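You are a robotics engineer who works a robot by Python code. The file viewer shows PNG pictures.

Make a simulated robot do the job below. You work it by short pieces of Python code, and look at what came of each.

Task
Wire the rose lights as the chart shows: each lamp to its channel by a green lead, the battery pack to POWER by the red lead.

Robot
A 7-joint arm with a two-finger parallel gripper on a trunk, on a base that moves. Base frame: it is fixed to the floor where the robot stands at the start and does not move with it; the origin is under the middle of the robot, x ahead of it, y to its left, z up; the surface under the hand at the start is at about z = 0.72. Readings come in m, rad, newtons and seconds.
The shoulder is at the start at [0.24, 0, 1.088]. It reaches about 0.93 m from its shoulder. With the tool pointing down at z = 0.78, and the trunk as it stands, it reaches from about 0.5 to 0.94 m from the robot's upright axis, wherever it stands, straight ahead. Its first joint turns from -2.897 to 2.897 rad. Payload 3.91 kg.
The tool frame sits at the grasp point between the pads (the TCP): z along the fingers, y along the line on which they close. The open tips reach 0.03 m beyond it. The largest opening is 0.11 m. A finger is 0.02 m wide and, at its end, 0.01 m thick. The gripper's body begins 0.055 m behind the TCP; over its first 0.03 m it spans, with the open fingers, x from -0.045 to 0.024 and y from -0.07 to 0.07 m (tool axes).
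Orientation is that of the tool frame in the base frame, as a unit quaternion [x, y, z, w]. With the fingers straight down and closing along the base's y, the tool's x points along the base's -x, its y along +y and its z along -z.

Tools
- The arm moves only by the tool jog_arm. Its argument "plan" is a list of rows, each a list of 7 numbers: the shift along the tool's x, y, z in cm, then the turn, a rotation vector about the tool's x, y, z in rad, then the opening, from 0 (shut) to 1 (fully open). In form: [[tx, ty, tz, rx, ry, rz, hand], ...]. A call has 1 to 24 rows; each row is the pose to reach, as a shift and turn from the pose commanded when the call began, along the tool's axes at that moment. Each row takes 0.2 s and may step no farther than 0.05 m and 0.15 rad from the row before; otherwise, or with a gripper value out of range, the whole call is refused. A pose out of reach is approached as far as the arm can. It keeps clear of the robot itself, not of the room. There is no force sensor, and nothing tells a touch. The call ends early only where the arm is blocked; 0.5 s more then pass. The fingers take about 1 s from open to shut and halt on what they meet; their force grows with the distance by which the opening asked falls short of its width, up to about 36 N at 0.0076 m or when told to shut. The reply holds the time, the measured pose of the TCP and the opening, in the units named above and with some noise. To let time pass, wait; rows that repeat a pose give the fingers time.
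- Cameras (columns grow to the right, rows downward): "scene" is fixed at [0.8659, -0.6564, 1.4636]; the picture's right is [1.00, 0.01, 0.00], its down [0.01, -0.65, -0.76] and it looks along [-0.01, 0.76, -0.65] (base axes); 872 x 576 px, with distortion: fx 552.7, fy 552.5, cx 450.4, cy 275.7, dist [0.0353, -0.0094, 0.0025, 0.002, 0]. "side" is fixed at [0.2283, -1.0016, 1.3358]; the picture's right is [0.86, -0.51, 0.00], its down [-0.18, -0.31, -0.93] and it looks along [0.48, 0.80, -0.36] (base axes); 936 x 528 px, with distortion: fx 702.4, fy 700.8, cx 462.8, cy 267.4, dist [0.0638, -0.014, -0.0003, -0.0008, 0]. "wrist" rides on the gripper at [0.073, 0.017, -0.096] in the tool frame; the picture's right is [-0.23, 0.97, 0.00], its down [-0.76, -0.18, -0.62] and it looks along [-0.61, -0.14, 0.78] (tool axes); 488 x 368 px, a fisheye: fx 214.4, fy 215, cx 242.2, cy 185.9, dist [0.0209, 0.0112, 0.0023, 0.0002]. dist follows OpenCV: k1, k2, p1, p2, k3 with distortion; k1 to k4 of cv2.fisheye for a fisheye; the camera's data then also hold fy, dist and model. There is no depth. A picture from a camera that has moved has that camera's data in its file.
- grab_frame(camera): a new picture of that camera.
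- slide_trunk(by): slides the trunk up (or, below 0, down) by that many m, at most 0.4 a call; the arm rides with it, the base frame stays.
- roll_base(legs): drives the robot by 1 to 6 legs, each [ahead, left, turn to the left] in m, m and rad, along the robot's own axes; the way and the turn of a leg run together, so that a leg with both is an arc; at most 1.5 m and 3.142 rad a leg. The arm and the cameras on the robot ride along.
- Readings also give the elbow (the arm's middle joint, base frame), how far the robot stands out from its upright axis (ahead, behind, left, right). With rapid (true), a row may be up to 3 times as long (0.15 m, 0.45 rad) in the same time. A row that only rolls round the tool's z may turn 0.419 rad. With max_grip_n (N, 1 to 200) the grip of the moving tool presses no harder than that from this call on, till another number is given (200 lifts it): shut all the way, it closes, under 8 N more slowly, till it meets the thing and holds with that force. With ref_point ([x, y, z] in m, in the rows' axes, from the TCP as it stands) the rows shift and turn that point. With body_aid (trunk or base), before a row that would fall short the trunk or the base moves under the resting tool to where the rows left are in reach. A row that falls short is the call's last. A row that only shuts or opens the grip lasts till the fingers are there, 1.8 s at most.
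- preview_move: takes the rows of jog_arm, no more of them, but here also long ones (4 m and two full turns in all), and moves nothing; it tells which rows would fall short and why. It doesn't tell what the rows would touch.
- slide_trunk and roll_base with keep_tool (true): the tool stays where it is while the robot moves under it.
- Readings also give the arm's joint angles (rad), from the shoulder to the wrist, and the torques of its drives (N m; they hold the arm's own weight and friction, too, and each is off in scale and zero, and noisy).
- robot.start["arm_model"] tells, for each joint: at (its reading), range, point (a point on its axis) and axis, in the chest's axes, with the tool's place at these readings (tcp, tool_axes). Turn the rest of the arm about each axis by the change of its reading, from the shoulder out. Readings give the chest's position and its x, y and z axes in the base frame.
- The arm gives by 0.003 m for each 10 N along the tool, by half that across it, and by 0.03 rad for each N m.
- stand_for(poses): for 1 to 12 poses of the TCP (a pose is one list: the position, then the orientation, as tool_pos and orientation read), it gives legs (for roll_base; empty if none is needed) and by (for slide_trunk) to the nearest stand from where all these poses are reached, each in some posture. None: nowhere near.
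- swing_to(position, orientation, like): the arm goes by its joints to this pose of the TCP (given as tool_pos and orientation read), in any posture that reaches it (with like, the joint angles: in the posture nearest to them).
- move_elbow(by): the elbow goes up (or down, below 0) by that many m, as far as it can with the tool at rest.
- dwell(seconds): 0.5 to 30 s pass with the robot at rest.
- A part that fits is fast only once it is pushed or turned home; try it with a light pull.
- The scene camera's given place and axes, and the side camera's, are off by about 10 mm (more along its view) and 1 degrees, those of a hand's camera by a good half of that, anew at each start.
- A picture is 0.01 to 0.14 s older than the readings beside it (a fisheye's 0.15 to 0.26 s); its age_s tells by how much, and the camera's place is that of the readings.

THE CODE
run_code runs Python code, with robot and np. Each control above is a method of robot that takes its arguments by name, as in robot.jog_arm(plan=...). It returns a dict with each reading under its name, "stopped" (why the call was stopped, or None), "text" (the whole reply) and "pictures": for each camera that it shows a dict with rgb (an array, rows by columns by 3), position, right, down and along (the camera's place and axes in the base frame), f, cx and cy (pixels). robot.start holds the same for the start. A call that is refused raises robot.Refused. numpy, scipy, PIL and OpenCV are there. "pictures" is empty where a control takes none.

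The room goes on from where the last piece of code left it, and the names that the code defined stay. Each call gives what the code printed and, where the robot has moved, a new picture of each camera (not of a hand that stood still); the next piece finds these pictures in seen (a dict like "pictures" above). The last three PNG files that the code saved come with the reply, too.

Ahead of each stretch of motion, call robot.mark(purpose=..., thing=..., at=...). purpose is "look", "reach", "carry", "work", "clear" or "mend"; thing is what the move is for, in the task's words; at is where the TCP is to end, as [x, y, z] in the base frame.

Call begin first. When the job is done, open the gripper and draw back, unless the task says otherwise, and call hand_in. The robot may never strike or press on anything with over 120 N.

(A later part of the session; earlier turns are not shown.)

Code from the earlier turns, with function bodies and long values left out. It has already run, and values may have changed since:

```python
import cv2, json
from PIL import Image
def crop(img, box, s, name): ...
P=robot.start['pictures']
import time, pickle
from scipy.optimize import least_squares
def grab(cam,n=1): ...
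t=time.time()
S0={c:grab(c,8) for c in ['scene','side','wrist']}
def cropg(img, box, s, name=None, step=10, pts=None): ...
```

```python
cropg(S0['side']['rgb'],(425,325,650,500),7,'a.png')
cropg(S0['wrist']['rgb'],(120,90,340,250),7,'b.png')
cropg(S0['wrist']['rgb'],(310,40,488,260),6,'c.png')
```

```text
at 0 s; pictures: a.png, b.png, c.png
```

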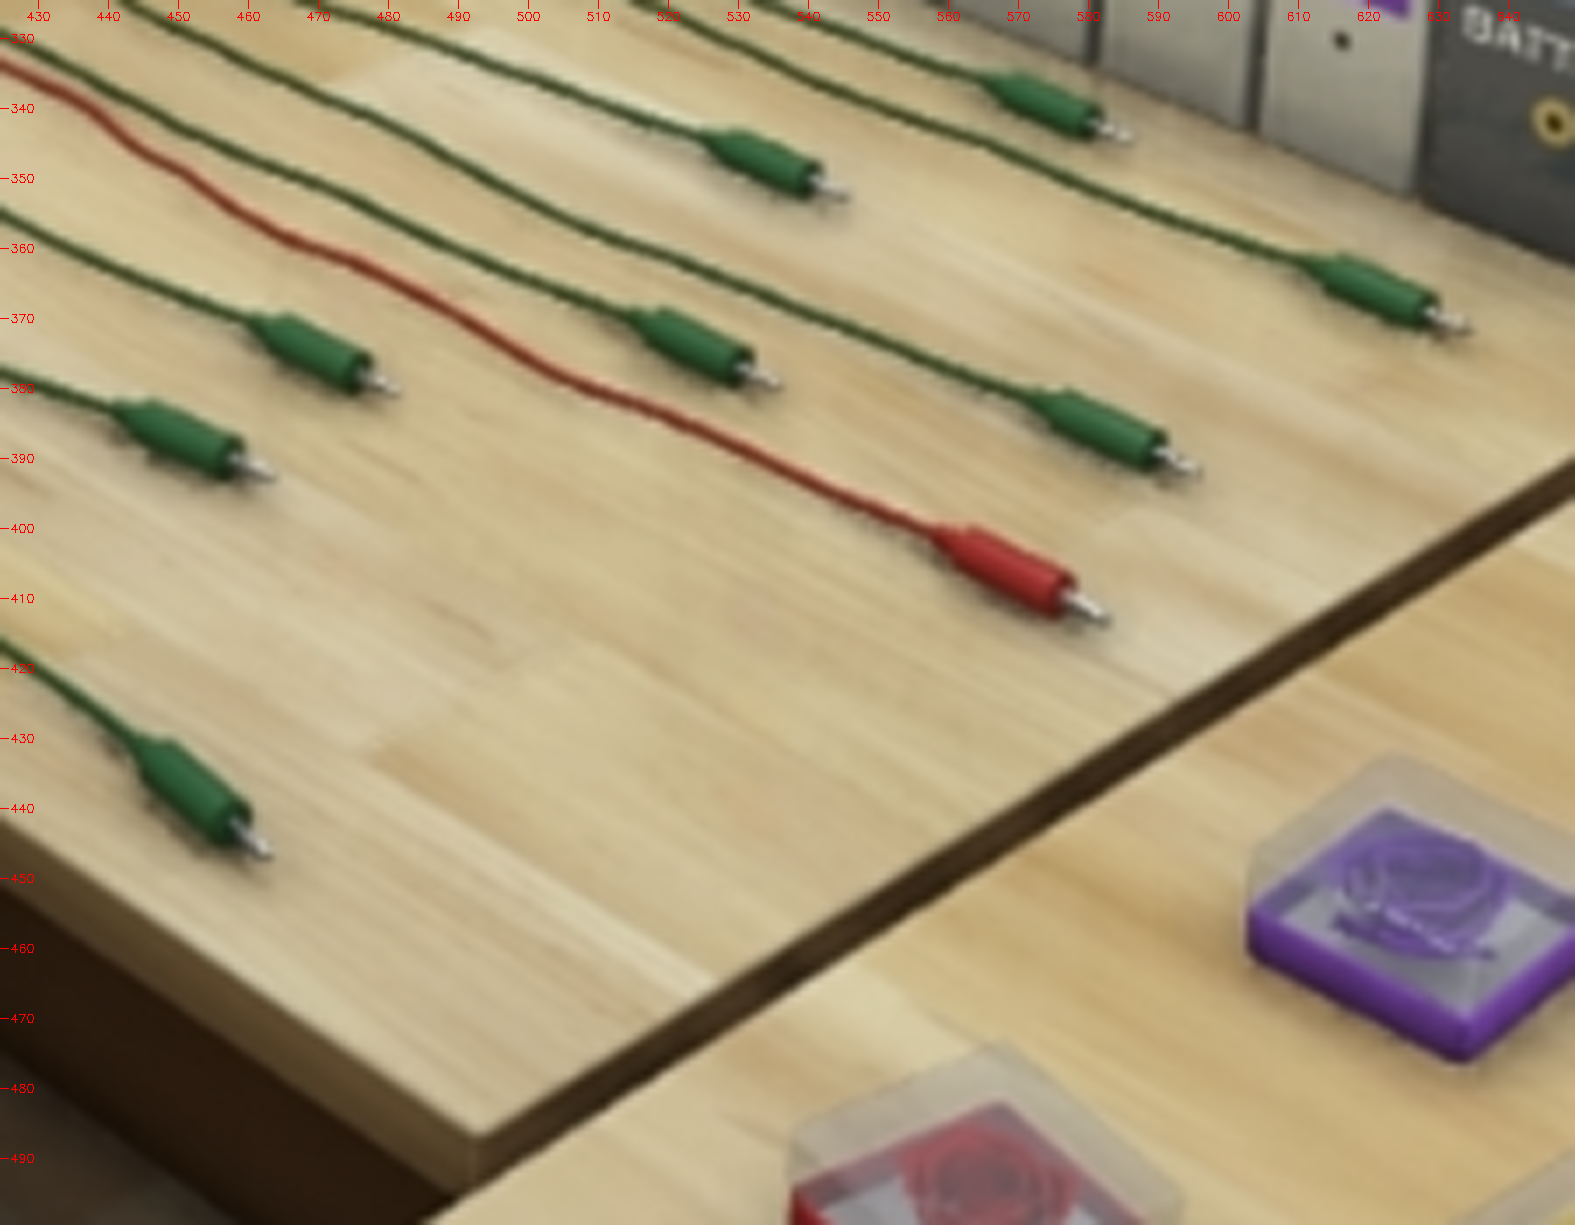

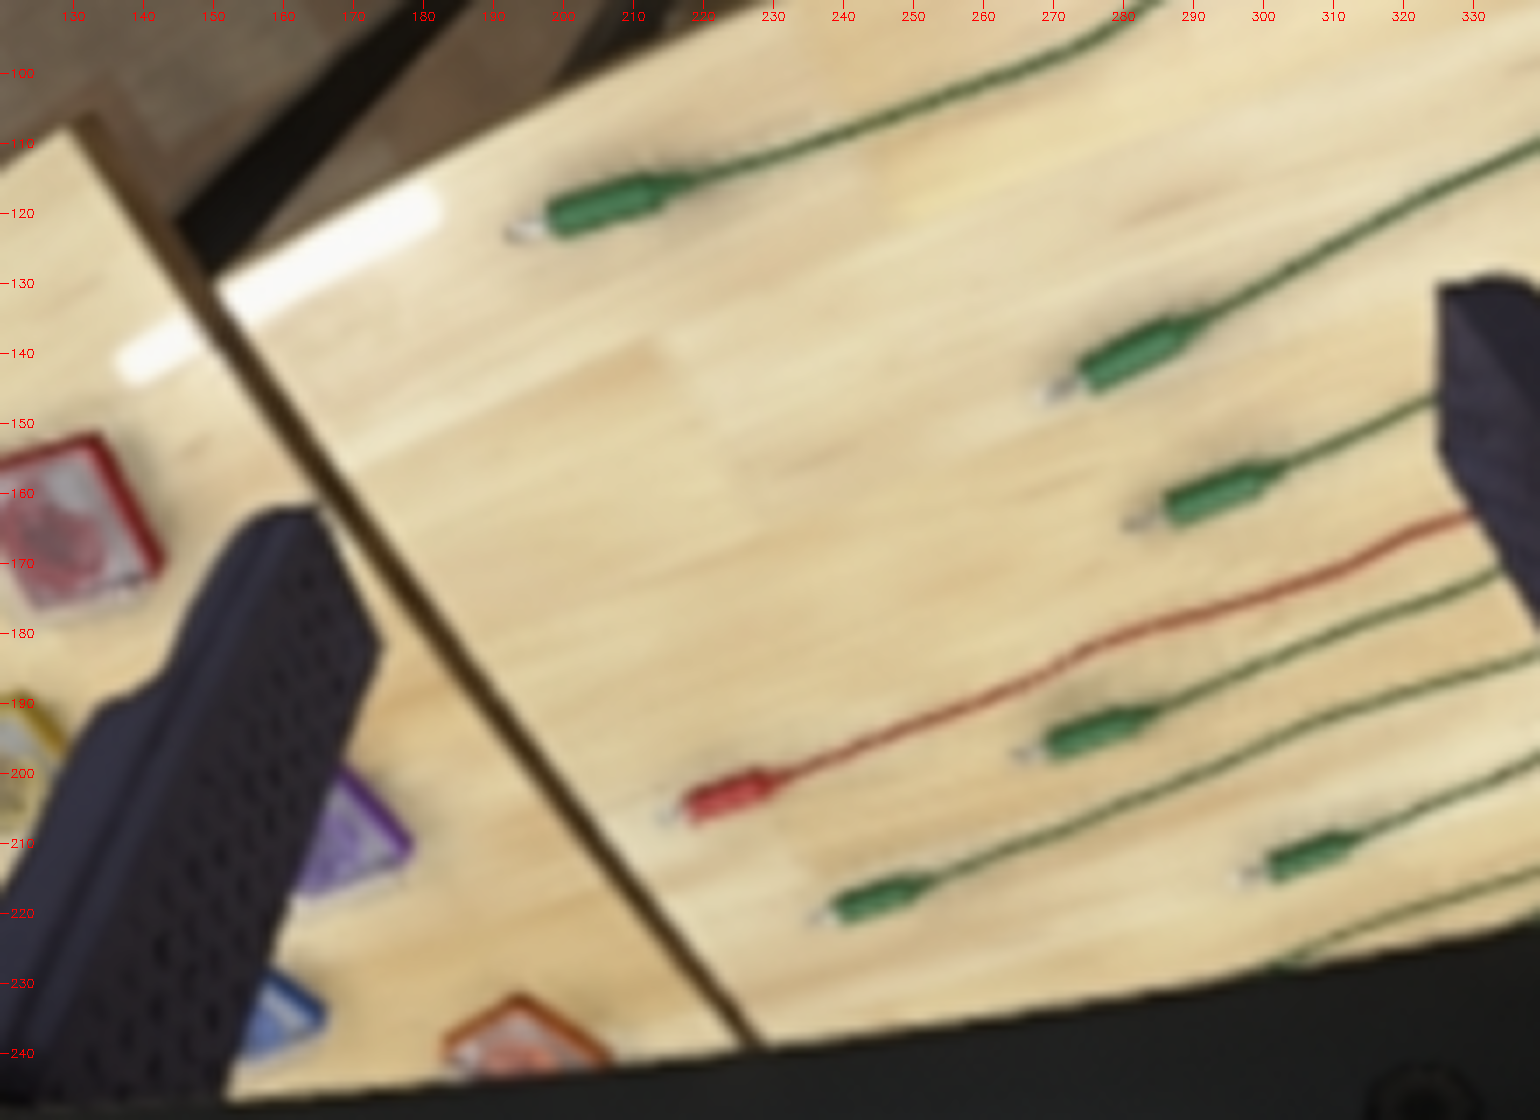

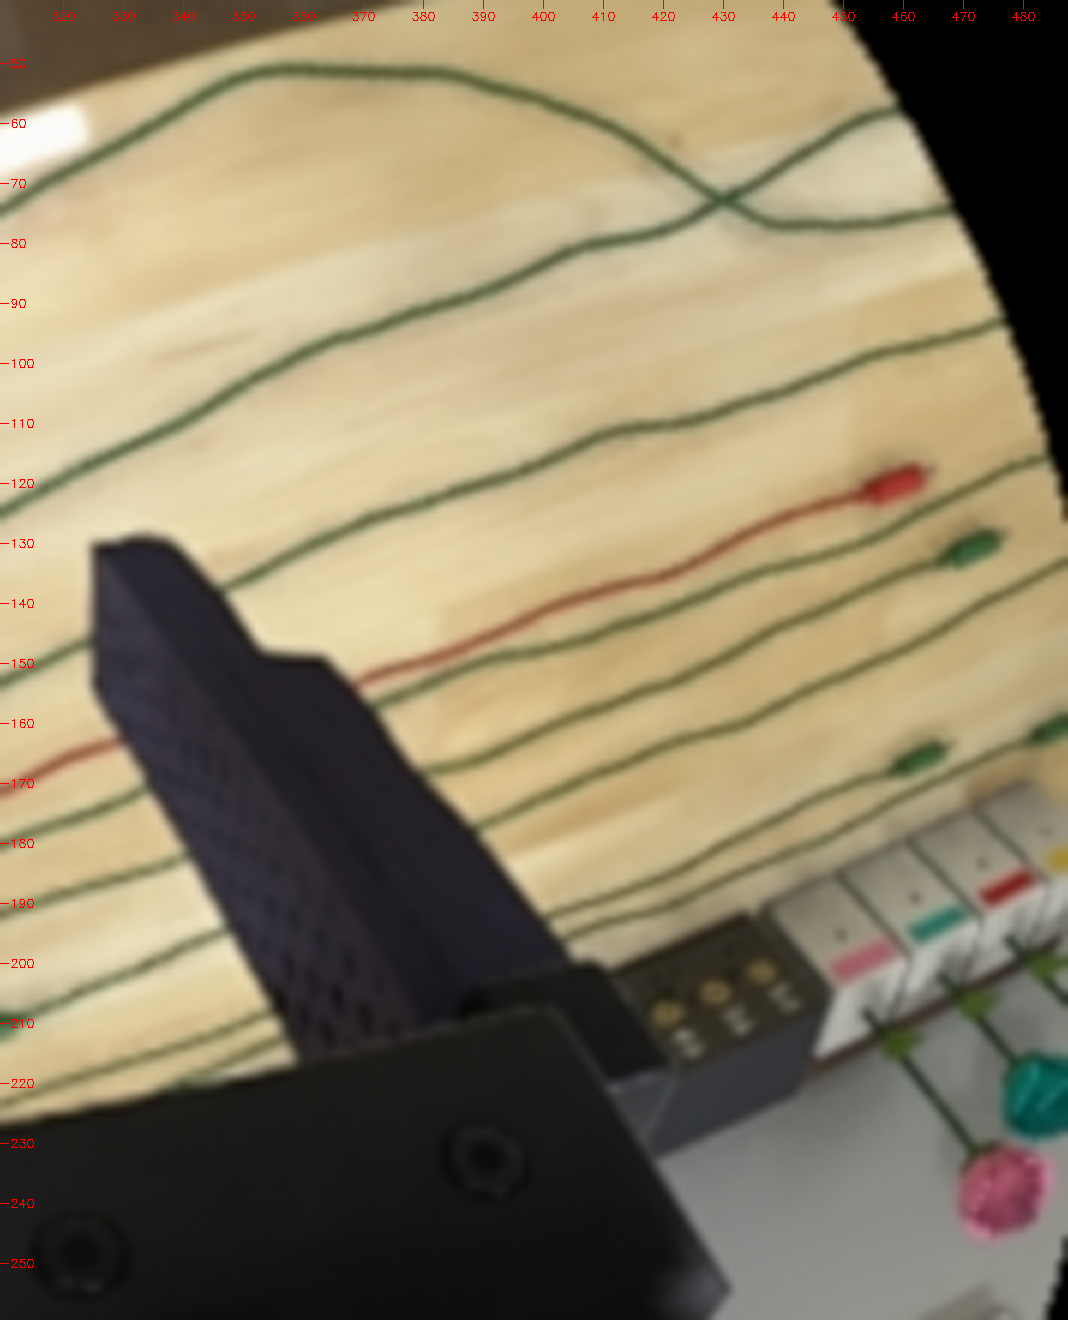

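```python
src=r'''
import numpy as np, cv2
from scipy.spatial.transform import Rotation as Rot
def camRT(p):
    R=np.stack([p['right'],p['down'],p['along']],1).astype(float)
    U,_,Vt=np.linalg.svd(R); R=U@Vt
    return R,np.array(p['position'],float)
def projc(X,p):
    X=np.atleast_2d(X); d=p['dist']
    if p['model']=='fisheye':
        r=np.hypot(X[:,0],X[:,1])+1e-12; th=np.arctan2(r,X[:,2])
        td=th*(1+d[0]*th**2+d[1]*th**4+d[2]*th**6+d[3]*th**8)
        x=X[:,0]/r*td; y=X[:,1]/r*td
    else:
        a=X[:,0]/X[:,2]; b=X[:,1]/X[:,2]; r2=a*a+b*b
        k=1+d[0]*r2+d[1]*r2**2+d[4]*r2**3
        x=a*k+2*d[2]*a*b+d[3]*(r2+2*a*a); y=b*k+d[2]*(r2+2*b*b)+2*d[3]*a*b
    return np.stack([p['f']*x+p['cx'],p['fy']*y+p['cy']],1)
def rayc(uv,p):
    uv=np.atleast_2d(np.array(uv,float)); d=p['dist']
    x=(uv[:,0]-p['cx'])/p['f']; y=(uv[:,1]-p['cy'])/p['fy']
    if p['model']=='fisheye':
        td=np.hypot(x,y)+1e-12; th=td.copy()
        for i in range(12):
            f=th*(1+d[0]*th**2+d[1]*th**4+d[2]*th**6+d[3]*th**8)-td
            df=1+3*d[0]*th**2+5*d[1]*th**4+7*d[2]*th**6+9*d[3]*th**8
            th=th-f/df
        return np.stack([np.sin(th)*x/td,np.sin(th)*y/td,np.cos(th)],1)
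    a=x.copy(); b=y.copy()
    for i in range(15):
        r2=a*a+b*b; k=1+d[0]*r2+d[1]*r2**2+d[4]*r2**3
        a,b=(x-2*d[2]*a*b-d[3]*(r2+2*a*a))/k,(y-d[2]*(r2+2*b*b)-2*d[3]*a*b)/k
    v=np.stack([a,b,np.ones_like(a)],1); return v/np.linalg.norm(v,axis=1)[:,None]
def corrRT(R,t,c):
    return R@Rot.from_rotvec(c[:3]).as_matrix(), t+R@c[3:6]
def proj(X,p,RT):
    R,t=RT; return projc((np.atleast_2d(X)-t)@R,p)
def ray(uv,p,RT):
    R,t=RT; return t, rayc(uv,p)@R.T
def hit(uv,p,RT,n,d):
    t,v=ray(uv,p,RT); n=np.array(n,float); s=(d-n@t)/(v@n); return t+v*s[:,None]
def tri(rays):
    A=np.zeros((3,3)); b=np.zeros(3)
    for t,v in rays:
        v=np.ravel(v); M=np.eye(3)-np.outer(v,v); A+=M; b+=M@t
    return np.linalg.solve(A,b)
'''
open('geo.py','w').write(src); exec(src)
np.set_printoptions(precision=4,suppress=True,linewidth=160)
def c2p(X,Y,box,s): return (box[0]+(X+0.5)/s-0.5, box[1]+(Y+0.5)/s-0.5)
obs={}  # name -> {cam: uv}
def add(cam,box,s,d):
    for k,(X,Y) in d.items(): obs.setdefault(k,{})[cam]=c2p(X,Y,box,s)
add('side',(370,220),8,{'yellow':(143,176),'red':(248,216),'pink':(474,303),'c1':(592,349),'c2':(660,376),'c3':(731,403),'c4':(804,431),'c5':(878,461),'c6':(955,490),'c7':(1033,521),'c8':(1114,552),'power':(1248,604)})
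add('side',(520,270),7,{'blue':(209,244),'white':(356,301),'orange':(512,361),'purple':(677,426),'battery':(889,507),'batTFR':(1022,432),'batTBR':(1209,330),'batBFR':(993,684),'tabBR':(1301,597),'stem_blue':(271,125),'stem_white':(420,178),'stem_orange':(577,235),'stem_purple':(744,295)})
add('scene',(540,300),6,{'power':(58,94),'blue':(129,242),'white':(195,381),'orange':(266,533),'purple':(344,699),'battery':(451,923),'batTFR':(549,968),'batTBR':(905,908),'batBFR':(489,1134),'tabBR':(951,1166),'stem_blue':(227,160),'stem_white':(298,298),'stem_orange':(375,449),'stem_purple':(462,612)})
add('scene',(295,165),6,{'tabFL':(83,157),'pink':(1263,341),'teal':(1229,266),'c8':(1481,798),'c7':(1452,739),'c6':(1424,680),'c5':(1397,624),'c4':(1372,570),'c3':(1348,517),'c2':(1325,466),'c1':(1302,418),
  'B+':(191,217),'A+':(371,375),'C+':(446,178),'D+':(666,233),'R+':(672,460),'E+':(773,350),'F+':(796,155),'G+':(1069,324),'H+':(1065,164)})
add('scene',(295,365),5,{'tabFR':(36,1022),'A-':(140,584),'B-':(436,222),'C-':(589,182),'R-':(843,667),'D-':(838,302),'E-':(1045,551),'F-':(1058,127),'G-':(1392,500),'H-':(1321,166)})
add('side',(185,230),7,{'tabFL':(75,415),'B+':(304,412),'A+':(701,475),'C+':(592,320),'D+':(917,305),'R+':(1136,452),'E+':(1151,357),'F+':(988,221),'G+':(1445,273)})
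add('side',(425,325),7,{'tabFR':(478,1135),'A-':(195,793),'B-':(184,441),'C-':(318,355),'R-':(1014,573),'D-':(699,347),'E-':(1110,431),'F-':(770,164),'G-':(1381,292),'H-':(1050,107)})
add('wrist',(120,90),7,{'A-':(603,205),'B-':(1133,357),'C-':(1216,494),'R-':(728,797),'D-':(1088,735),'E-':(875,900),'F-':(1306,858),'tabFR':(214,287)})
add('wrist',(310,40),6,{'R+':(897,483),'E+':(973,547),'G+':(922,758),'c1':(762,972),'c2':(715,993),'c3':(666,1014),'pink':(840,934),'teal':(915,897),'red':(982,862),'yellow':(1047,830)})
CAM={c:S0[c] for c in S0}
RT0={c:camRT(S0[c]) for c in S0}
names=[k for k in obs if len(obs[k])>=2]
X0=np.array([tri([ray(obs[k][c],CAM[c],RT0[c]) for c in obs[k]]) for k in names])
cams=['scene','side','wrist']
def res(x):
    cc=x[:18].reshape(3,6); zt=x[18]; X=x[19:].reshape(-1,3); r=[]
    RT={c:corrRT(*RT0[c],cc[i]) for i,c in enumerate(cams)}
    for k,Xk in zip(names,X):
        for c,uv in obs[k].items(): r+=list((proj(Xk,CAM[c],RT[c])[0]-uv)/0.4)
        if k[-1] in '+-': r.append((Xk[2]-zt-0.006)/0.001)
        if k.startswith('tab'): r.append((Xk[2]-zt)/0.001)
    for i,c in enumerate(cams):
        s=0.55 if c=='wrist' else 1
        r+=list(cc[i,:3]/(0.01*s))+list(cc[i,3:]/(0.007*s))
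    r.append((zt-0.72)/0.005)
    return np.array(r)
sol=least_squares(res,np.r_[np.zeros(18),0.72,X0.ravel()],loss='soft_l1')
cc=sol.x[:18].reshape(3,6); print(cc, sol.x[18], sol.cost)
RT={c:corrRT(*RT0[c],cc[i]) for i,c in enumerate(cams)}
PT=dict(zip(names,sol.x[19:].reshape(-1,3)))
for k in names: print(k,PT[k],[np.round(proj(PT[k],CAM[c],RT[c])[0]-obs[k][c],1).tolist() for c in obs[k]])
```

```text
[[ 0.0069 -0.001  -0.0006 -0.0043 -0.0047 -0.0066]
 [-0.0009  0.0129  0.0032 -0.0074  0.0006  0.0023]
 [ 0.0019  0.0066 -0.0087 -0.0004  0.0013  0.0026]] 0.7191050507753797 12.178893979439056
yellow [0.9408 0.5428 0.7568] [[-0.0, 0.0], [0.0, 0.1]]
red [0.9487 0.4852 0.7589] [[-0.1, 0.1], [0.0, 0.2]]
pink [0.9715 0.3817 0.7587] [[-0.1, 0.0], [0.0, -0.1], [-0.1, 0.1]]
c1 [0.9827 0.3311 0.7588] [[-0.1, -0.2], [0.1, 0.2], [0.0, -0.1]]
c2 [0.9888 0.3022 0.7585] [[0.0, -0.2], [0.0, 0.2], [0.1, -0.1]]
c3 [0.9945 0.2723 0.7587] [[0.0, -0.1], [0.0, 0.1], [0.0, -0.0]]
c4 [1.0003 0.2425 0.7588] [[0.0, 0.0], [-0.0, -0.0]]
c5 [1.0063 0.2135 0.7584] [[0.0, 0.0], [-0.0, -0.0]]
c6 [1.0124 0.1842 0.7586] [[0.0, 0.0], [-0.0, -0.0]]
c7 [1.0186 0.1552 0.7582] [[0.1, 0.1], [-0.1, -0.1]]
c8 [1.0248 0.1265 0.7583] [[0.0, 0.0], [-0.0, -0.0]]
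power [1.0335 0.078  0.7589] [[0.1, 0.1], [-0.1, -0.1]]
blue [1.0466 0.0159 0.7587] [[-0.1, -0.1], [0.1, 0.1]]
white [ 1.0575 -0.0367  0.7587] [[-0.0, -0.0], [0.0, 0.0]]
orange [ 1.0679 -0.0898  0.7591] [[0.0, 0.0], [-0.0, -0.0]]
purple [ 1.0785 -0.1423  0.759 ] [[-0.1, -0.1], [0.0, 0.1]]
battery [ 1.0915 -0.2058  0.7594] [[0.0, 0.0], [-0.0, -0.0]]
batTFR [ 1.1006 -0.2373  0.7918] [[-0.0, -0.0], [0.0, 0.0]]
batTBR [ 1.1848 -0.221   0.793 ] [[-0.1, -0.1], [0.1, 0.1]]
batBFR [ 1.1006 -0.2376  0.7208] [[0.1, 0.0], [-0.0, -0.1]]
tabBR [ 1.2085 -0.2418  0.7186] [[0.1, -0.2], [-0.1, 0.1]]
stem_blue [1.0714 0.0207 0.7886] [[0.0, 0.0], [-0.0, -0.0]]
stem_white [ 1.082  -0.0326  0.7891] [[0.1, 0.1], [-0.0, -0.1]]
stem_orange [ 1.0924 -0.0856  0.7893] [[0.1, 0.1], [-0.1, -0.1]]
stem_purple [ 1.1037 -0.1375  0.7892] [[-0.0, -0.0], [0.0, 0.0]]
tabFL [0.4779 0.5712 0.7188] [[-0.0, 0.3], [-0.1, -0.6]]
teal [0.9616 0.4367 0.7566] [[-0.0, -0.2], [-0.3, -0.1]]
B+ [0.5359 0.5155 0.7254] [[0.1, -0.1], [-0.0, 0.1]]
A+ [0.6269 0.4027 0.7251] [[-0.0, 0.0], [0.0, -0.0]]
C+ [0.6378 0.5481 0.7251] [[-0.0, -0.1], [0.0, 0.1]]
D+ [0.7346 0.5057 0.7252] [[0.1, 0.1], [-0.1, -0.0]]
R+ [0.7484 0.349  0.7251] [[-0.1, -0.2], [0.2, 0.1], [0.0, -0.1]]
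E+ [0.7833 0.4208 0.7253] [[0.1, 0.2], [0.0, 0.0], [0.2, -0.0]]
F+ [0.785  0.5695 0.725 ] [[-0.1, -0.2], [0.2, 0.1]]
G+ [0.9001 0.4411 0.7251] [[-0.0, 0.1], [0.0, -0.0], [0.1, 0.0]]
tabFR [ 0.6653 -0.3523  0.7189] [[-0.1, -0.1], [0.1, 0.1], [0.0, 0.1]]
A- [ 0.6705 -0.2362  0.7254] [[-0.0, 0.0], [-0.1, 0.1], [0.1, 0.2]]
B- [ 0.7425 -0.1098  0.7249] [[0.1, 0.2], [-0.0, -0.3], [0.0, -0.2]]
C- [ 0.7911 -0.0921  0.7246] [[0.1, -0.3], [-0.1, 0.0], [-0.5, 0.0]]
R- [ 0.8739 -0.2588  0.7253] [[0.0, 0.1], [-0.0, -0.0], [0.1, -0.1]]
D- [ 0.8731 -0.1388  0.7254] [[0.0, 0.2], [-0.1, 0.0], [0.2, 0.0]]
E- [ 0.9333 -0.2223  0.7253] [[0.1, -0.1], [-0.1, 0.2], [-0.1, 0.1]]
F- [ 0.9473 -0.0689  0.7253] [[0.1, 0.2], [-0.1, -0.2], [0.0, -0.2]]
G- [ 1.0371 -0.2043  0.7252] [[0.1, 0.1], [-0.2, -0.1]]
H- [ 1.0329 -0.0824  0.725 ] [[-0.1, -0.2], [0.3, 0.1]]
at 0 s; pictures: none, as the robot has not moved
```

```python
socks=['yellow','red','teal','pink','c1','c2','c3','c4','c5','c6','c7','c8','power','blue','white','orange','purple','battery']
A=np.array([PT[k] for k in socks]); m=A.mean(0)
d=np.linalg.svd((A-m)[:,:2])[2][0]; d*=np.sign(d[1])
ev=np.array([d[0],d[1],0]); eu=np.array([d[1],-d[0],0]); ez=np.array([0,0,1.])
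yawB=np.arctan2(eu[1],eu[0]); O=np.array([m[0],m[1],0.7191])
RB=np.stack([eu,ev,ez],1)
def toB(X): return (np.array(X)-O)@RB
def frB(b): return O+np.array(b)@RB.T
print(np.degrees(yawB),O)
for k in names: print(k,np.round(toB(PT[k])*1000,1))
PT['H+']=hit(obs['H+']['scene'],CAM['scene'],RT['scene'],[0,0,1],0.7252)[0]; print('H+',toB(PT['H+']))
print('robot',toB([0,0,0]))
tp=np.array(robot.start['tool_pos']); tR=Rot.from_quat(robot.start['orientation']).as_matrix()
def boxpts(x,y,z): return np.array([[a,b,c] for a in x for b in y for c in z])
G=np.vstack([boxpts((-0.045,0.024),(-0.07,0.07),(-0.055,-0.085)),boxpts((-0.01,0.01),(0.055,0.065),(0.03,)),boxpts((-0.01,0.01),(-0.055,-0.065),(0.03,)),[[0.073,0.017,-0.096]]])
W=tp+G@tR.T
cropg(S0['side']['rgb'],(310,80,460,305),6,'a.png',pts=proj(W,CAM['side'],RT['side']))
cropg(S0['scene']['rgb'],(140,120,320,380),5,'b.png',pts=proj(W,CAM['scene'],RT['scene']))
cropg(S0['wrist']['rgb'],(0,80,488,330),3,'c.png',step=20,pts=proj(W[:-1],CAM['wrist'],RT['wrist']))
```

```text
11.498089798377391 [1.0126 0.183  0.7191]
yellow [  1.4 366.9  37.7]
red [ -2.3 308.9  39.8]
pink [ -0.7 203.   39.6]
c1 [  0.2 151.1  39.7]
c2 [  0.5 121.5  39.4]
c3 [ 0.1 91.2 39.6]
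c4 [-0.1 60.8 39.7]
c5 [-0.1 31.2 39.3]
c6 [ 0.1  1.2 39.5]
c7 [  0.3 -28.4  39.1]
c8 [  0.7 -57.8  39.2]
power [  -0.4 -107.    39.8]
blue [   0.1 -170.5   39.6]
white [   0.2 -224.2   39.6]
orange [  -0.2 -278.3   40. ]
purple [  -0.2 -331.9   39.9]
battery [  -0.1 -396.7   40.3]
batTFR [   2.5 -429.4   72.7]
batTBR [  88.2 -430.1   73.9]
batBFR [   2.4 -429.6    1.7]
tabBR [ 107.3 -455.3   -0.5]
stem_blue [  25.3 -170.8   69.5]
stem_white [  25. -225.   70.]
stem_orange [  24.7 -279.1   70.2]
stem_purple [  25.4 -332.2   70.1]
tabFL [-446.6  487.1   -0.3]
teal [  0.7 258.8  37.5]
B+ [-400.8  420.9    6.3]
A+ [-334.1  292.2    6. ]
C+ [-294.5  432.5    6. ]
D+ [-208.1  371.7    6.1]
R+ [-225.7  215.4    6. ]
E+ [-177.3  278.7    6.2]
F+ [-145.9  424.2    5.9]
G+ [-58.8 275.4   6. ]
tabFR [-447.1 -455.3   -0.2]
A- [-418.7 -342.5    6.3]
B- [-323.  -233.     5.8]
C- [-271.8 -225.4    5.5]
R- [-223.9 -405.2    6.2]
D- [-200.9 -287.5    6.3]
E- [-158.5 -381.3    6.2]
F- [-114.2 -233.8    6.2]
G- [ -53.2 -384.3    6.1]
H- [ -33.  -264.     5.9]
H+ [-0.0343  0.3939  0.0061]
robot [-1.0287  0.0226 -0.7191]
at 0 s; pictures: a.png, b.png, c.png
```

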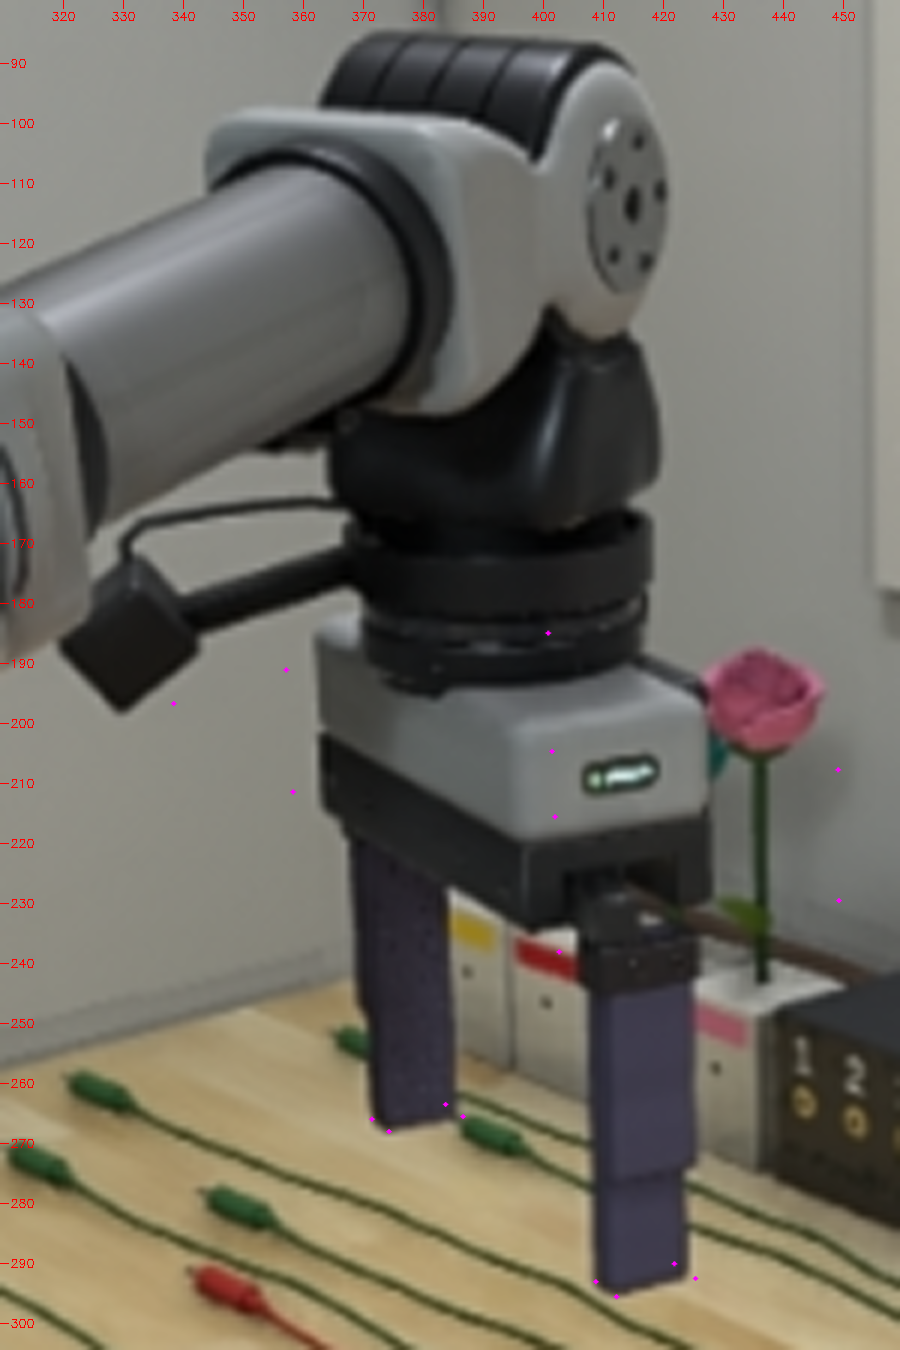

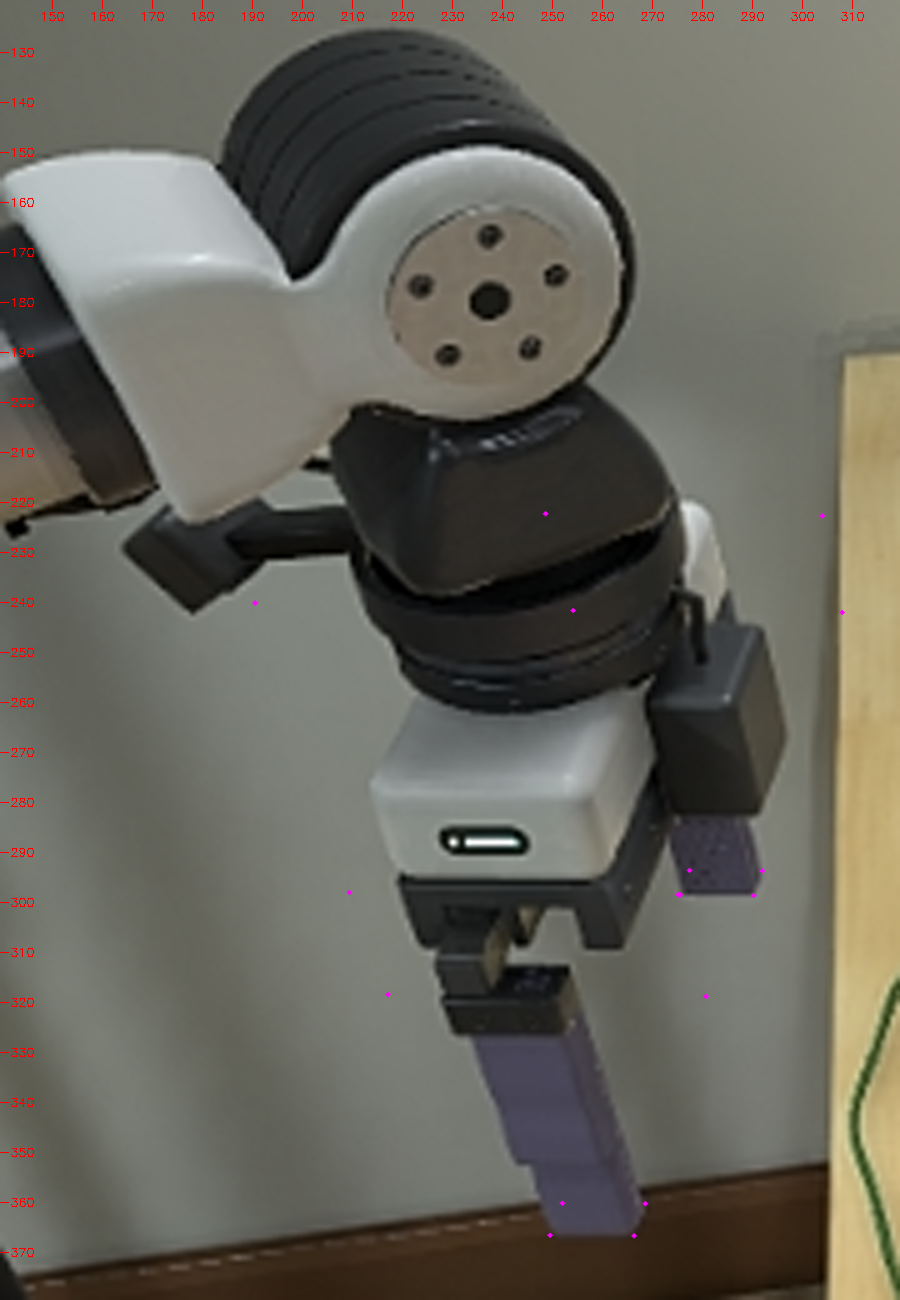

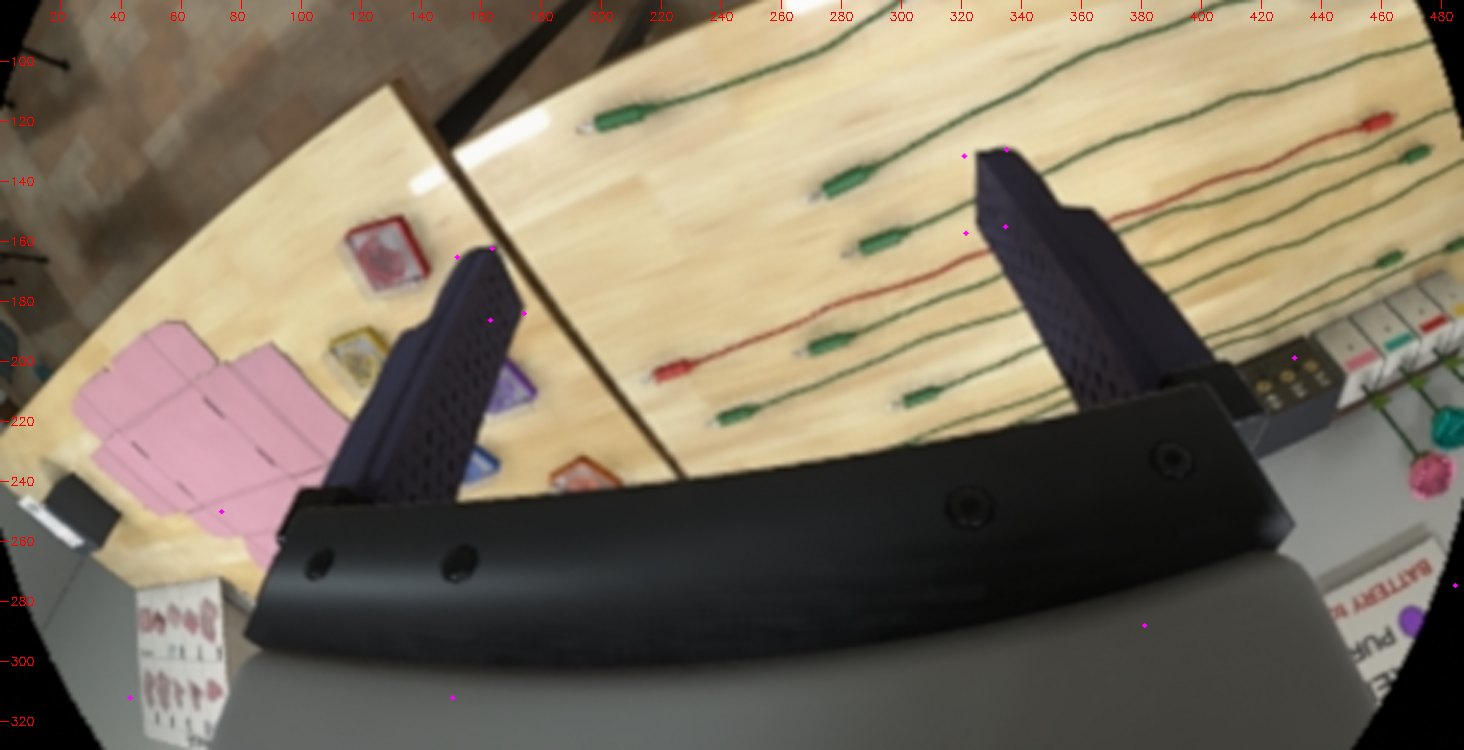

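```python
def tri2(d):
    X=tri([ray(uv,CAM[c],RT[c]) for c,uv in d.items()])
    return X,[np.round(proj(X,CAM[c],RT[c])[0]-uv,1).tolist() for c,uv in d.items()]
sd=lambda X,Y:c2p(X,Y,(310,80),6); sc=lambda X,Y:c2p(X,Y,(140,120),5); wr=lambda X,Y:c2p(X,Y,(0,80),3)
for n,d in {'b+-':{'side':sd(528,930),'scene':sc(421,943),'wrist':wr(300,510)},'b--':{'side':sd(712,900),'scene':sc(622,948)},'t+-':{'side':sd(512,705),'scene':sc(371,785)},
            'b++':{'side':sd(322,805),'wrist':wr(1213,384)},'camlow':{'side':sd(122,712),'scene':sc(193,612)},'camout':{'side':sd(60,645),'scene':sc(124,547)},
            'step':{'side':sd(601,1182),'scene':sc(514,1162)},'tip':{'side':sd(612,1293),'scene':sc(550,1234)},'led':{'side':sd(597,778),'scene':sc(453,841)},'j6':{'side':sd(633,205),'scene':sc(489,300)},'boxc':{'side':sd(705,685),'scene':sc(753,655)}}.items():
    X,e=tri2(d); print(n,np.round((X-tp)@tR*1000,1),e)
# roses
sd2=lambda X,Y:c2p(X,Y,(350,170),4); sc2=lambda X,Y:c2p(X,Y,(290,120),3)
for n,d in {'blue':{'side':sd2(845,310),'scene':sc2(882,508)},'white':{'side':sd2(934,278),'scene':sc2(936,530)},'orange':{'side':sd2(1024,365),'scene':sc2(965,650)},'purple':{'side':sd2(1128,333),'scene':sc2(1031,686)},'pink':{'side':sd2(347,107),'scene':sc2(696,129)},
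   'leafpurple':{'side':c2p(705,185,(520,270),7),'scene':c2p(397,528,(540,300),6)}}.items():
    X,e=tri2(d); print(n,np.round(toB(X)*1000,1),e)
for n,uv in {'yellow':sc2(628,66),'red':sc2(654,61),'teal':sc2(668,130)}.items():
    print(n,np.round(toB(hit(uv,CAM['scene'],RT['scene'],ev,ev@PT[n])[0])*1000,1))
# top view rectified
def ortho(p,rt,ulim,vlim,z,res=0.0005,img=None):
    us=np.arange(ulim[1],ulim[0],-res); vs=np.arange(vlim[1],vlim[0],-res)
    U,V=np.meshgrid(us,vs,indexing='ij'); X=frB(np.stack([U.ravel(),V.ravel(),np.full(U.size,z)],1))
    uv=proj(X,p,rt).astype(np.float32).reshape(U.shape+(2,))
    return cv2.remap(p['rgb'] if img is None else img,uv[...,0],uv[...,1],cv2.INTER_CUBIC)
def orthog(p,rt,ulim,vlim,z,res,name=None,step=0.05,pts=None):
    im=ortho(p,rt,ulim,vlim,z,res).copy()
    for v in np.arange(np.ceil(vlim[0]/step)*step,vlim[1],step):
        X=int((vlim[1]-v)/res); cv2.line(im,(X,0),(X,10),(255,0,0),1); cv2.putText(im,str(int(round(v*1000))),(X-14,22),cv2.FONT_HERSHEY_SIMPLEX,0.4,(255,0,0),1)
    for u in np.arange(np.ceil(ulim[0]/step)*step,ulim[1],step):
        Y=int((ulim[1]-u)/res); cv2.line(im,(0,Y),(10,Y),(255,0,0),1); cv2.putText(im,str(int(round(u*1000))),(12,Y+4),cv2.FONT_HERSHEY_SIMPLEX,0.4,(255,0,0),1)
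    if pts is not None:
        for b in pts: cv2.circle(im,(int((vlim[1]-b[1])/res*16),int((ulim[1]-b[0])/res*16)),32,(255,0,255),-1,cv2.LINE_AA,4)
    if name: Image.fromarray(im).save(name)
    return im
orthog(CAM['scene'],RT['scene'],(-0.47,0.03),(-0.48,0.5),0.004,0.0006,'a.png')
orthog(CAM['scene'],RT['scene'],(-0.25,0.0),(-0.45,-0.18),0.0062,0.0002,'b.png',step=0.01)
```

```text
b+- [ 22.8 -53.1 -54.5] [[0.1, 0.2], [-0.3, -0.2], [0.4, 0.5]]
b-- [-22.2 -53.9 -54.2] [[0.1, 0.2], [-0.1, -0.2]]
t+- [  22.3  -51.6 -102.3] [[1.3, 1.8], [-1.3, -2.4]]
b++ [ 21.1  60.  -53.6] [[-0.1, 0.1], [0.1, 0.5]]
camlow [ 86.   13.4 -96.3] [[0.2, 0.3], [-0.2, -0.3]]
camout [  97.7   16.5 -112.2] [[0.1, 0.2], [-0.1, -0.2]]
step [ 12.4 -65.2   2.8] [[0.5, 0.6], [-0.4, -0.8]]
tip [ 10.3 -64.3  29.8] [[0.3, 0.3], [-0.2, -0.4]]
led [  6.4 -55.6 -87. ] [[0.1, 0.1], [-0.1, -0.2]]
j6 [ -20.9  -26.4 -202.4] [[0.1, 0.2], [-0.1, -0.2]]
boxc [-47.4  -0.9 -91. ] [[-1.6, -2.3], [1.5, 3.1]]
blue [  21.3 -174.2  158.1] [[-0.2, -0.2], [0.2, 0.3]]
white [  26.4 -223.2  185.4] [[-0.1, -0.1], [0.1, 0.1]]
orange [  22.6 -280.6  157.8] [[-0.1, -0.1], [0.1, 0.2]]
purple [  26.7 -331.7  186.2] [[-0.1, -0.1], [0.1, 0.2]]
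pink [ 25.8 203.4 184.6] [[-0.1, -0.1], [0.0, 0.1]]
leafpurple [   0.6 -333.3  109.7] [[-0.1, -0.1], [0.1, 0.2]]
yellow [ 20.9 366.9 153.4]
red [ 23.9 308.9 185.5]
teal [ 23.1 258.8 154.8]
at 0 s; pictures: a.png, b.png
```

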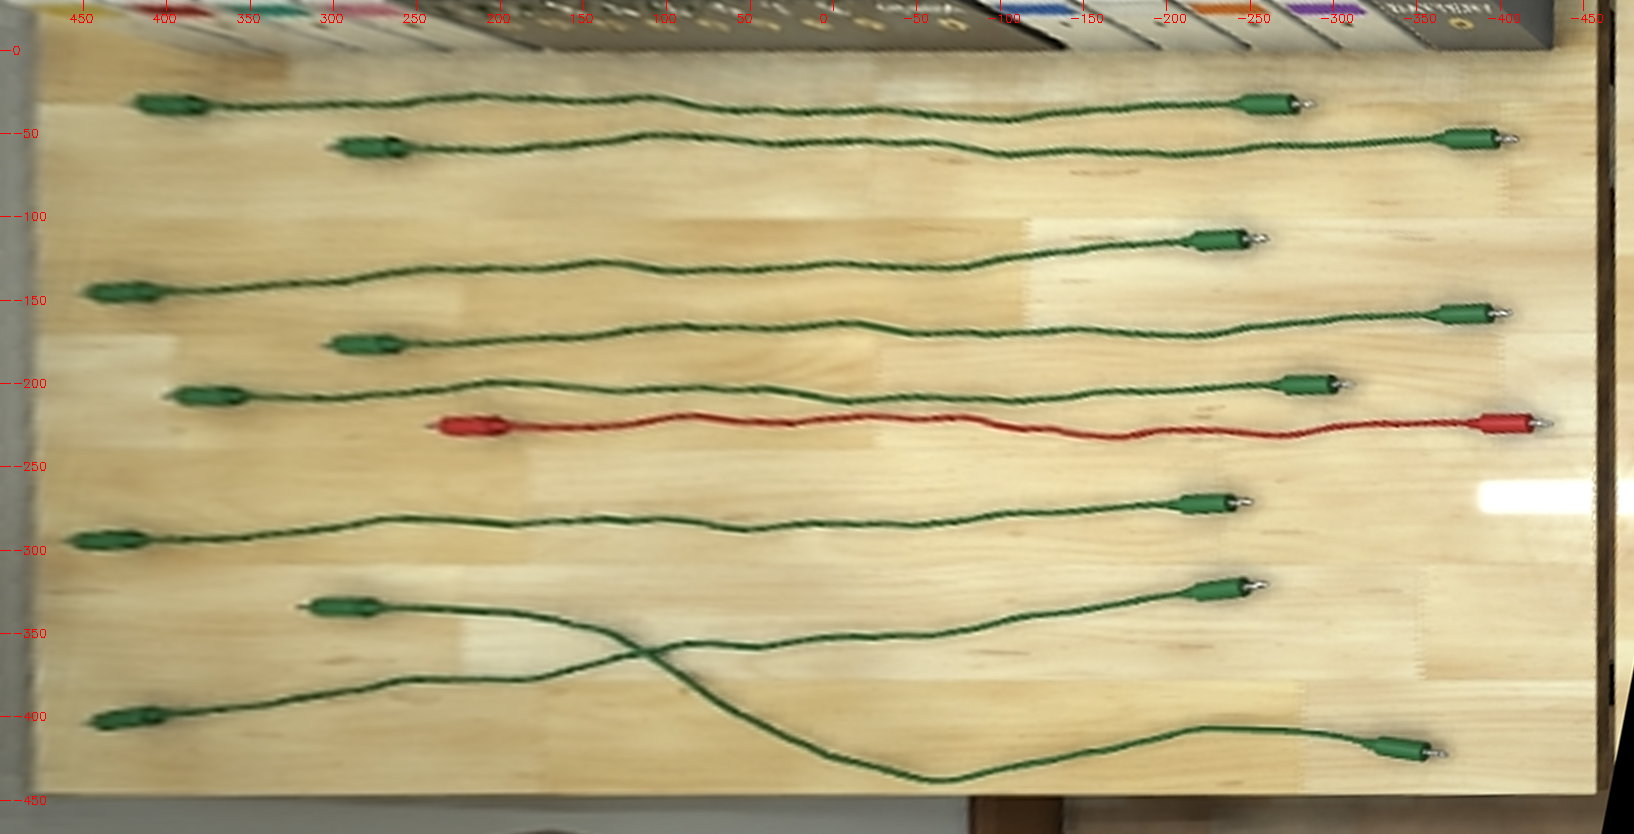

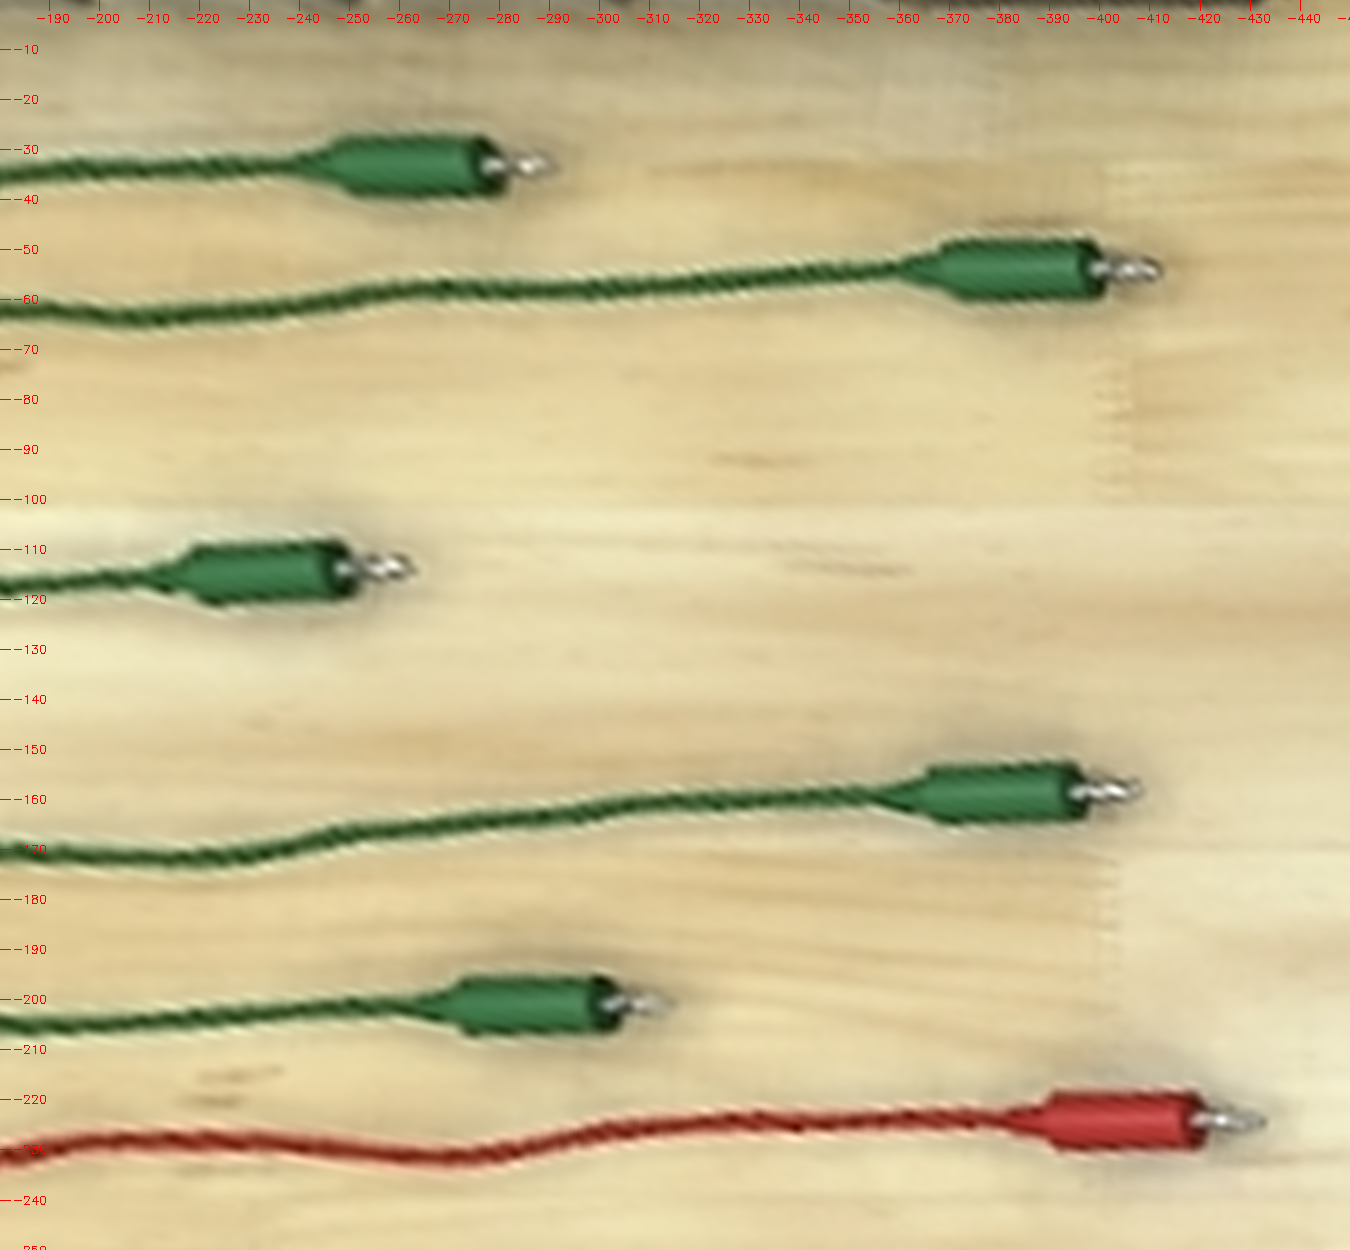

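```python
AM=robot.start['arm_model']
q0=np.array(AM['at']); QR=np.array(AM['range']); AP=np.array(AM['point']); AX=np.array(AM['axis']); AX/=np.linalg.norm(AX,axis=1)[:,None]
TC=np.array(AM['tcp']); TA=np.array(AM['tool_axes']).T
def fk(q,allp=False):
    R=np.eye(3); t=np.zeros(3); pts=[];axs=[]
    for i in range(7):
        p=R@AP[i]+t; a=R@AX[i]; pts.append(p); axs.append(a)
        Ri=Rot.from_rotvec(a*(q[i]-q0[i])).as_matrix()
        R=Ri@R; t=Ri@(t-p)+p
    if allp: return R@TC+t,R@TA,np.array(pts),np.array(axs)
    return R@TC+t,R@TA
def toolR(yaw,pitch,roll=0.):
    # bench frame; yaw of pin direction from +u, pitch = lean back, roll about pin axis
    d=np.array([np.cos(yaw),np.sin(yaw),0]); z=np.sin(pitch)*d-np.cos(pitch)*ez; x=np.cos(pitch)*d+np.sin(pitch)*ez
    R=np.stack([x,np.cross(z,x),z],1)
    return Rot.from_rotvec(d*roll).as_matrix()@R
TH=np.radians(43)
WEDGE=np.array([-0.01,0,0.03])
def ik(p,R,qs,w=1e-3):
    def f(q):
        a,b=fk(q); return np.r_[(a-p)*10,Rot.from_matrix(b@R.T).as_rotvec(),w*(q-qs)]
    s=least_squares(f,np.clip(qs,QR[:,0]+1e-3,QR[:,1]-1e-3),bounds=(QR[:,0],QR[:,1]))
    return s.x,np.linalg.norm(s.fun[:6])
def chestpose(pb,Rb,stand):
    su,sv,h,cz=stand; Rz=Rot.from_rotvec([0,0,h]).as_matrix()
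    c=np.array([su,sv,0])+Rz@np.array([0.1422,0,0])+np.array([0,0,cz-0.7191])
    return Rz.T@(pb-c),Rz.T@Rb
poses={}
for k in PT:
    if k[-1] in '+-':
        b=toB(PT[k]); yaw=np.pi/2 if k[-1]=='+' else -np.pi/2
        if k[0]=='H': yaw*=2/3
        R=toolR(yaw,TH); poses[k]=(np.array([b[0],b[1],0.001])-R@WEDGE,R)
for k in ['yellow','pink','c5','blue','battery']:
    b=toB(PT[k]); R=toolR(0,TH); poses[k]=(np.array([-0.017,b[1],0.035])-R@WEDGE,R)
qs=q0.copy(); qs[6]=0.64
for stand in [(-0.88,0.0,0,1.0885)]:
    print(stand)
    for k,(pb,Rb) in poses.items():
        q,e=ik(*chestpose(pb,Rb,stand),qs); P4=fk(q,True)[2][3]
        print(k,np.round(q,2),round(e,4),'elbow',np.round(P4,2))
print(robot.stand_for(poses=[list(frB(p))+list(Rot.from_matrix(RB@R).as_quat()) for k,(p,R) in poses.items() if k in('H+','H-','G-','A-','B+','F+','yellow','battery','A+','B-','R-')]))
```

```text
(-0.88, 0.0, 0, 1.0885)
B+ [ 0.42  1.01 -1.86  2.15 -2.38  0.93  0.28] 0.0 elbow [ 0.39 -0.09 -0.2 ]
A+ [ 0.85  1.1  -1.95  2.22 -2.06  0.84 -0.16] 0.0 elbow [ 0.33 -0.22 -0.17]
C+ [ 0.36  1.12 -1.76  1.88 -2.06  0.79  0.  ] 0.0 elbow [ 0.41 -0.08 -0.16]
D+ [ 0.48  1.12 -1.7   1.74 -1.78  0.82 -0.38] 0.0 elbow [ 0.4  -0.12 -0.16]
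R+ [ 0.96  1.07 -1.78  1.97 -1.68  0.95 -0.65] 0.0 elbow [ 0.31 -0.24 -0.18]
E+ [ 0.7   1.08 -1.67  1.76 -1.66  0.92 -0.63] 0.0 elbow [ 0.36 -0.18 -0.17]
F+ [ 0.25  1.14 -1.57  1.42 -1.64  0.83 -0.55] 0.0 elbow [ 0.43 -0.05 -0.15]
G+ [ 0.46  1.1  -1.46  1.27 -1.46  1.03 -0.96] 0.0 elbow [ 0.4  -0.11 -0.16]
A- [ 1.97  1.31 -2.1   2.34 -2.79  1.76  2.06] 0.0 elbow [-0.   -0.33 -0.11]
B- [ 1.47  1.26 -2.02  2.24 -2.6   2.01  2.37] 0.0 elbow [ 0.17 -0.33 -0.12]
C- [ 1.34  1.24 -1.93  2.1  -2.56  2.01  2.34] 0.0 elbow [ 0.21 -0.32 -0.13]
R- [ 1.45  1.33 -1.86  1.73 -2.56  1.63  1.99] 0.0 elbow [ 0.18 -0.34 -0.1 ]
D- [ 1.26  1.3  -1.86  1.83 -2.51  1.83  2.2 ] 0.0 elbow [ 0.24 -0.32 -0.11]
E- [ 1.24  1.35 -1.84  1.55 -2.49  1.62  2.02] 0.0 elbow [ 0.24 -0.32 -0.09]
F- [ 0.96  1.34 -1.82  1.55 -2.4   1.79  2.24] 0.0 elbow [ 0.33 -0.27 -0.09]
G- [ 0.91  1.39 -1.85  1.06 -2.34  1.45  1.92] 0.0 elbow [ 0.34 -0.26 -0.07]
H- [ 1.02  1.32 -1.79  1.49 -2.58  1.4   1.73] 0.0 elbow [ 0.31 -0.28 -0.1 ]
H+ [ 0.22  1.23 -1.64  1.29 -1.94  0.66  0.09] 0.0 elbow [ 0.44 -0.04 -0.12]
yellow [ 0.01  1.36 -1.72  1.31 -2.51  1.27  1.53] 0.0 elbow [ 0.45  0.03 -0.08]
pink [ 0.47  1.27 -1.71  1.68 -2.62  1.28  1.39] 0.0 elbow [ 0.42 -0.12 -0.11]
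c5 [ 0.91  1.21 -1.7   1.83 -2.61  1.14  1.11] 0.0 elbow [ 0.33 -0.24 -0.13]
blue [ 1.26  1.22 -1.67  1.73 -2.36  0.89  0.65] 0.0 elbow [ 0.24 -0.31 -0.13]
battery [ 1.33  1.27 -1.57  1.21 -1.74  0.72 -0.16] 0.0 elbow [ 0.22 -0.33 -0.11]
{'stopped': None, 'text': 'legs: [[0.225, 0.075, 0.0]]\nby: 0.0', 'legs': [[0.225, 0.075, 0.0]], 'by': 0.0, 'pictures': {}}
at 0 s; pictures: scene, wrist, side
```

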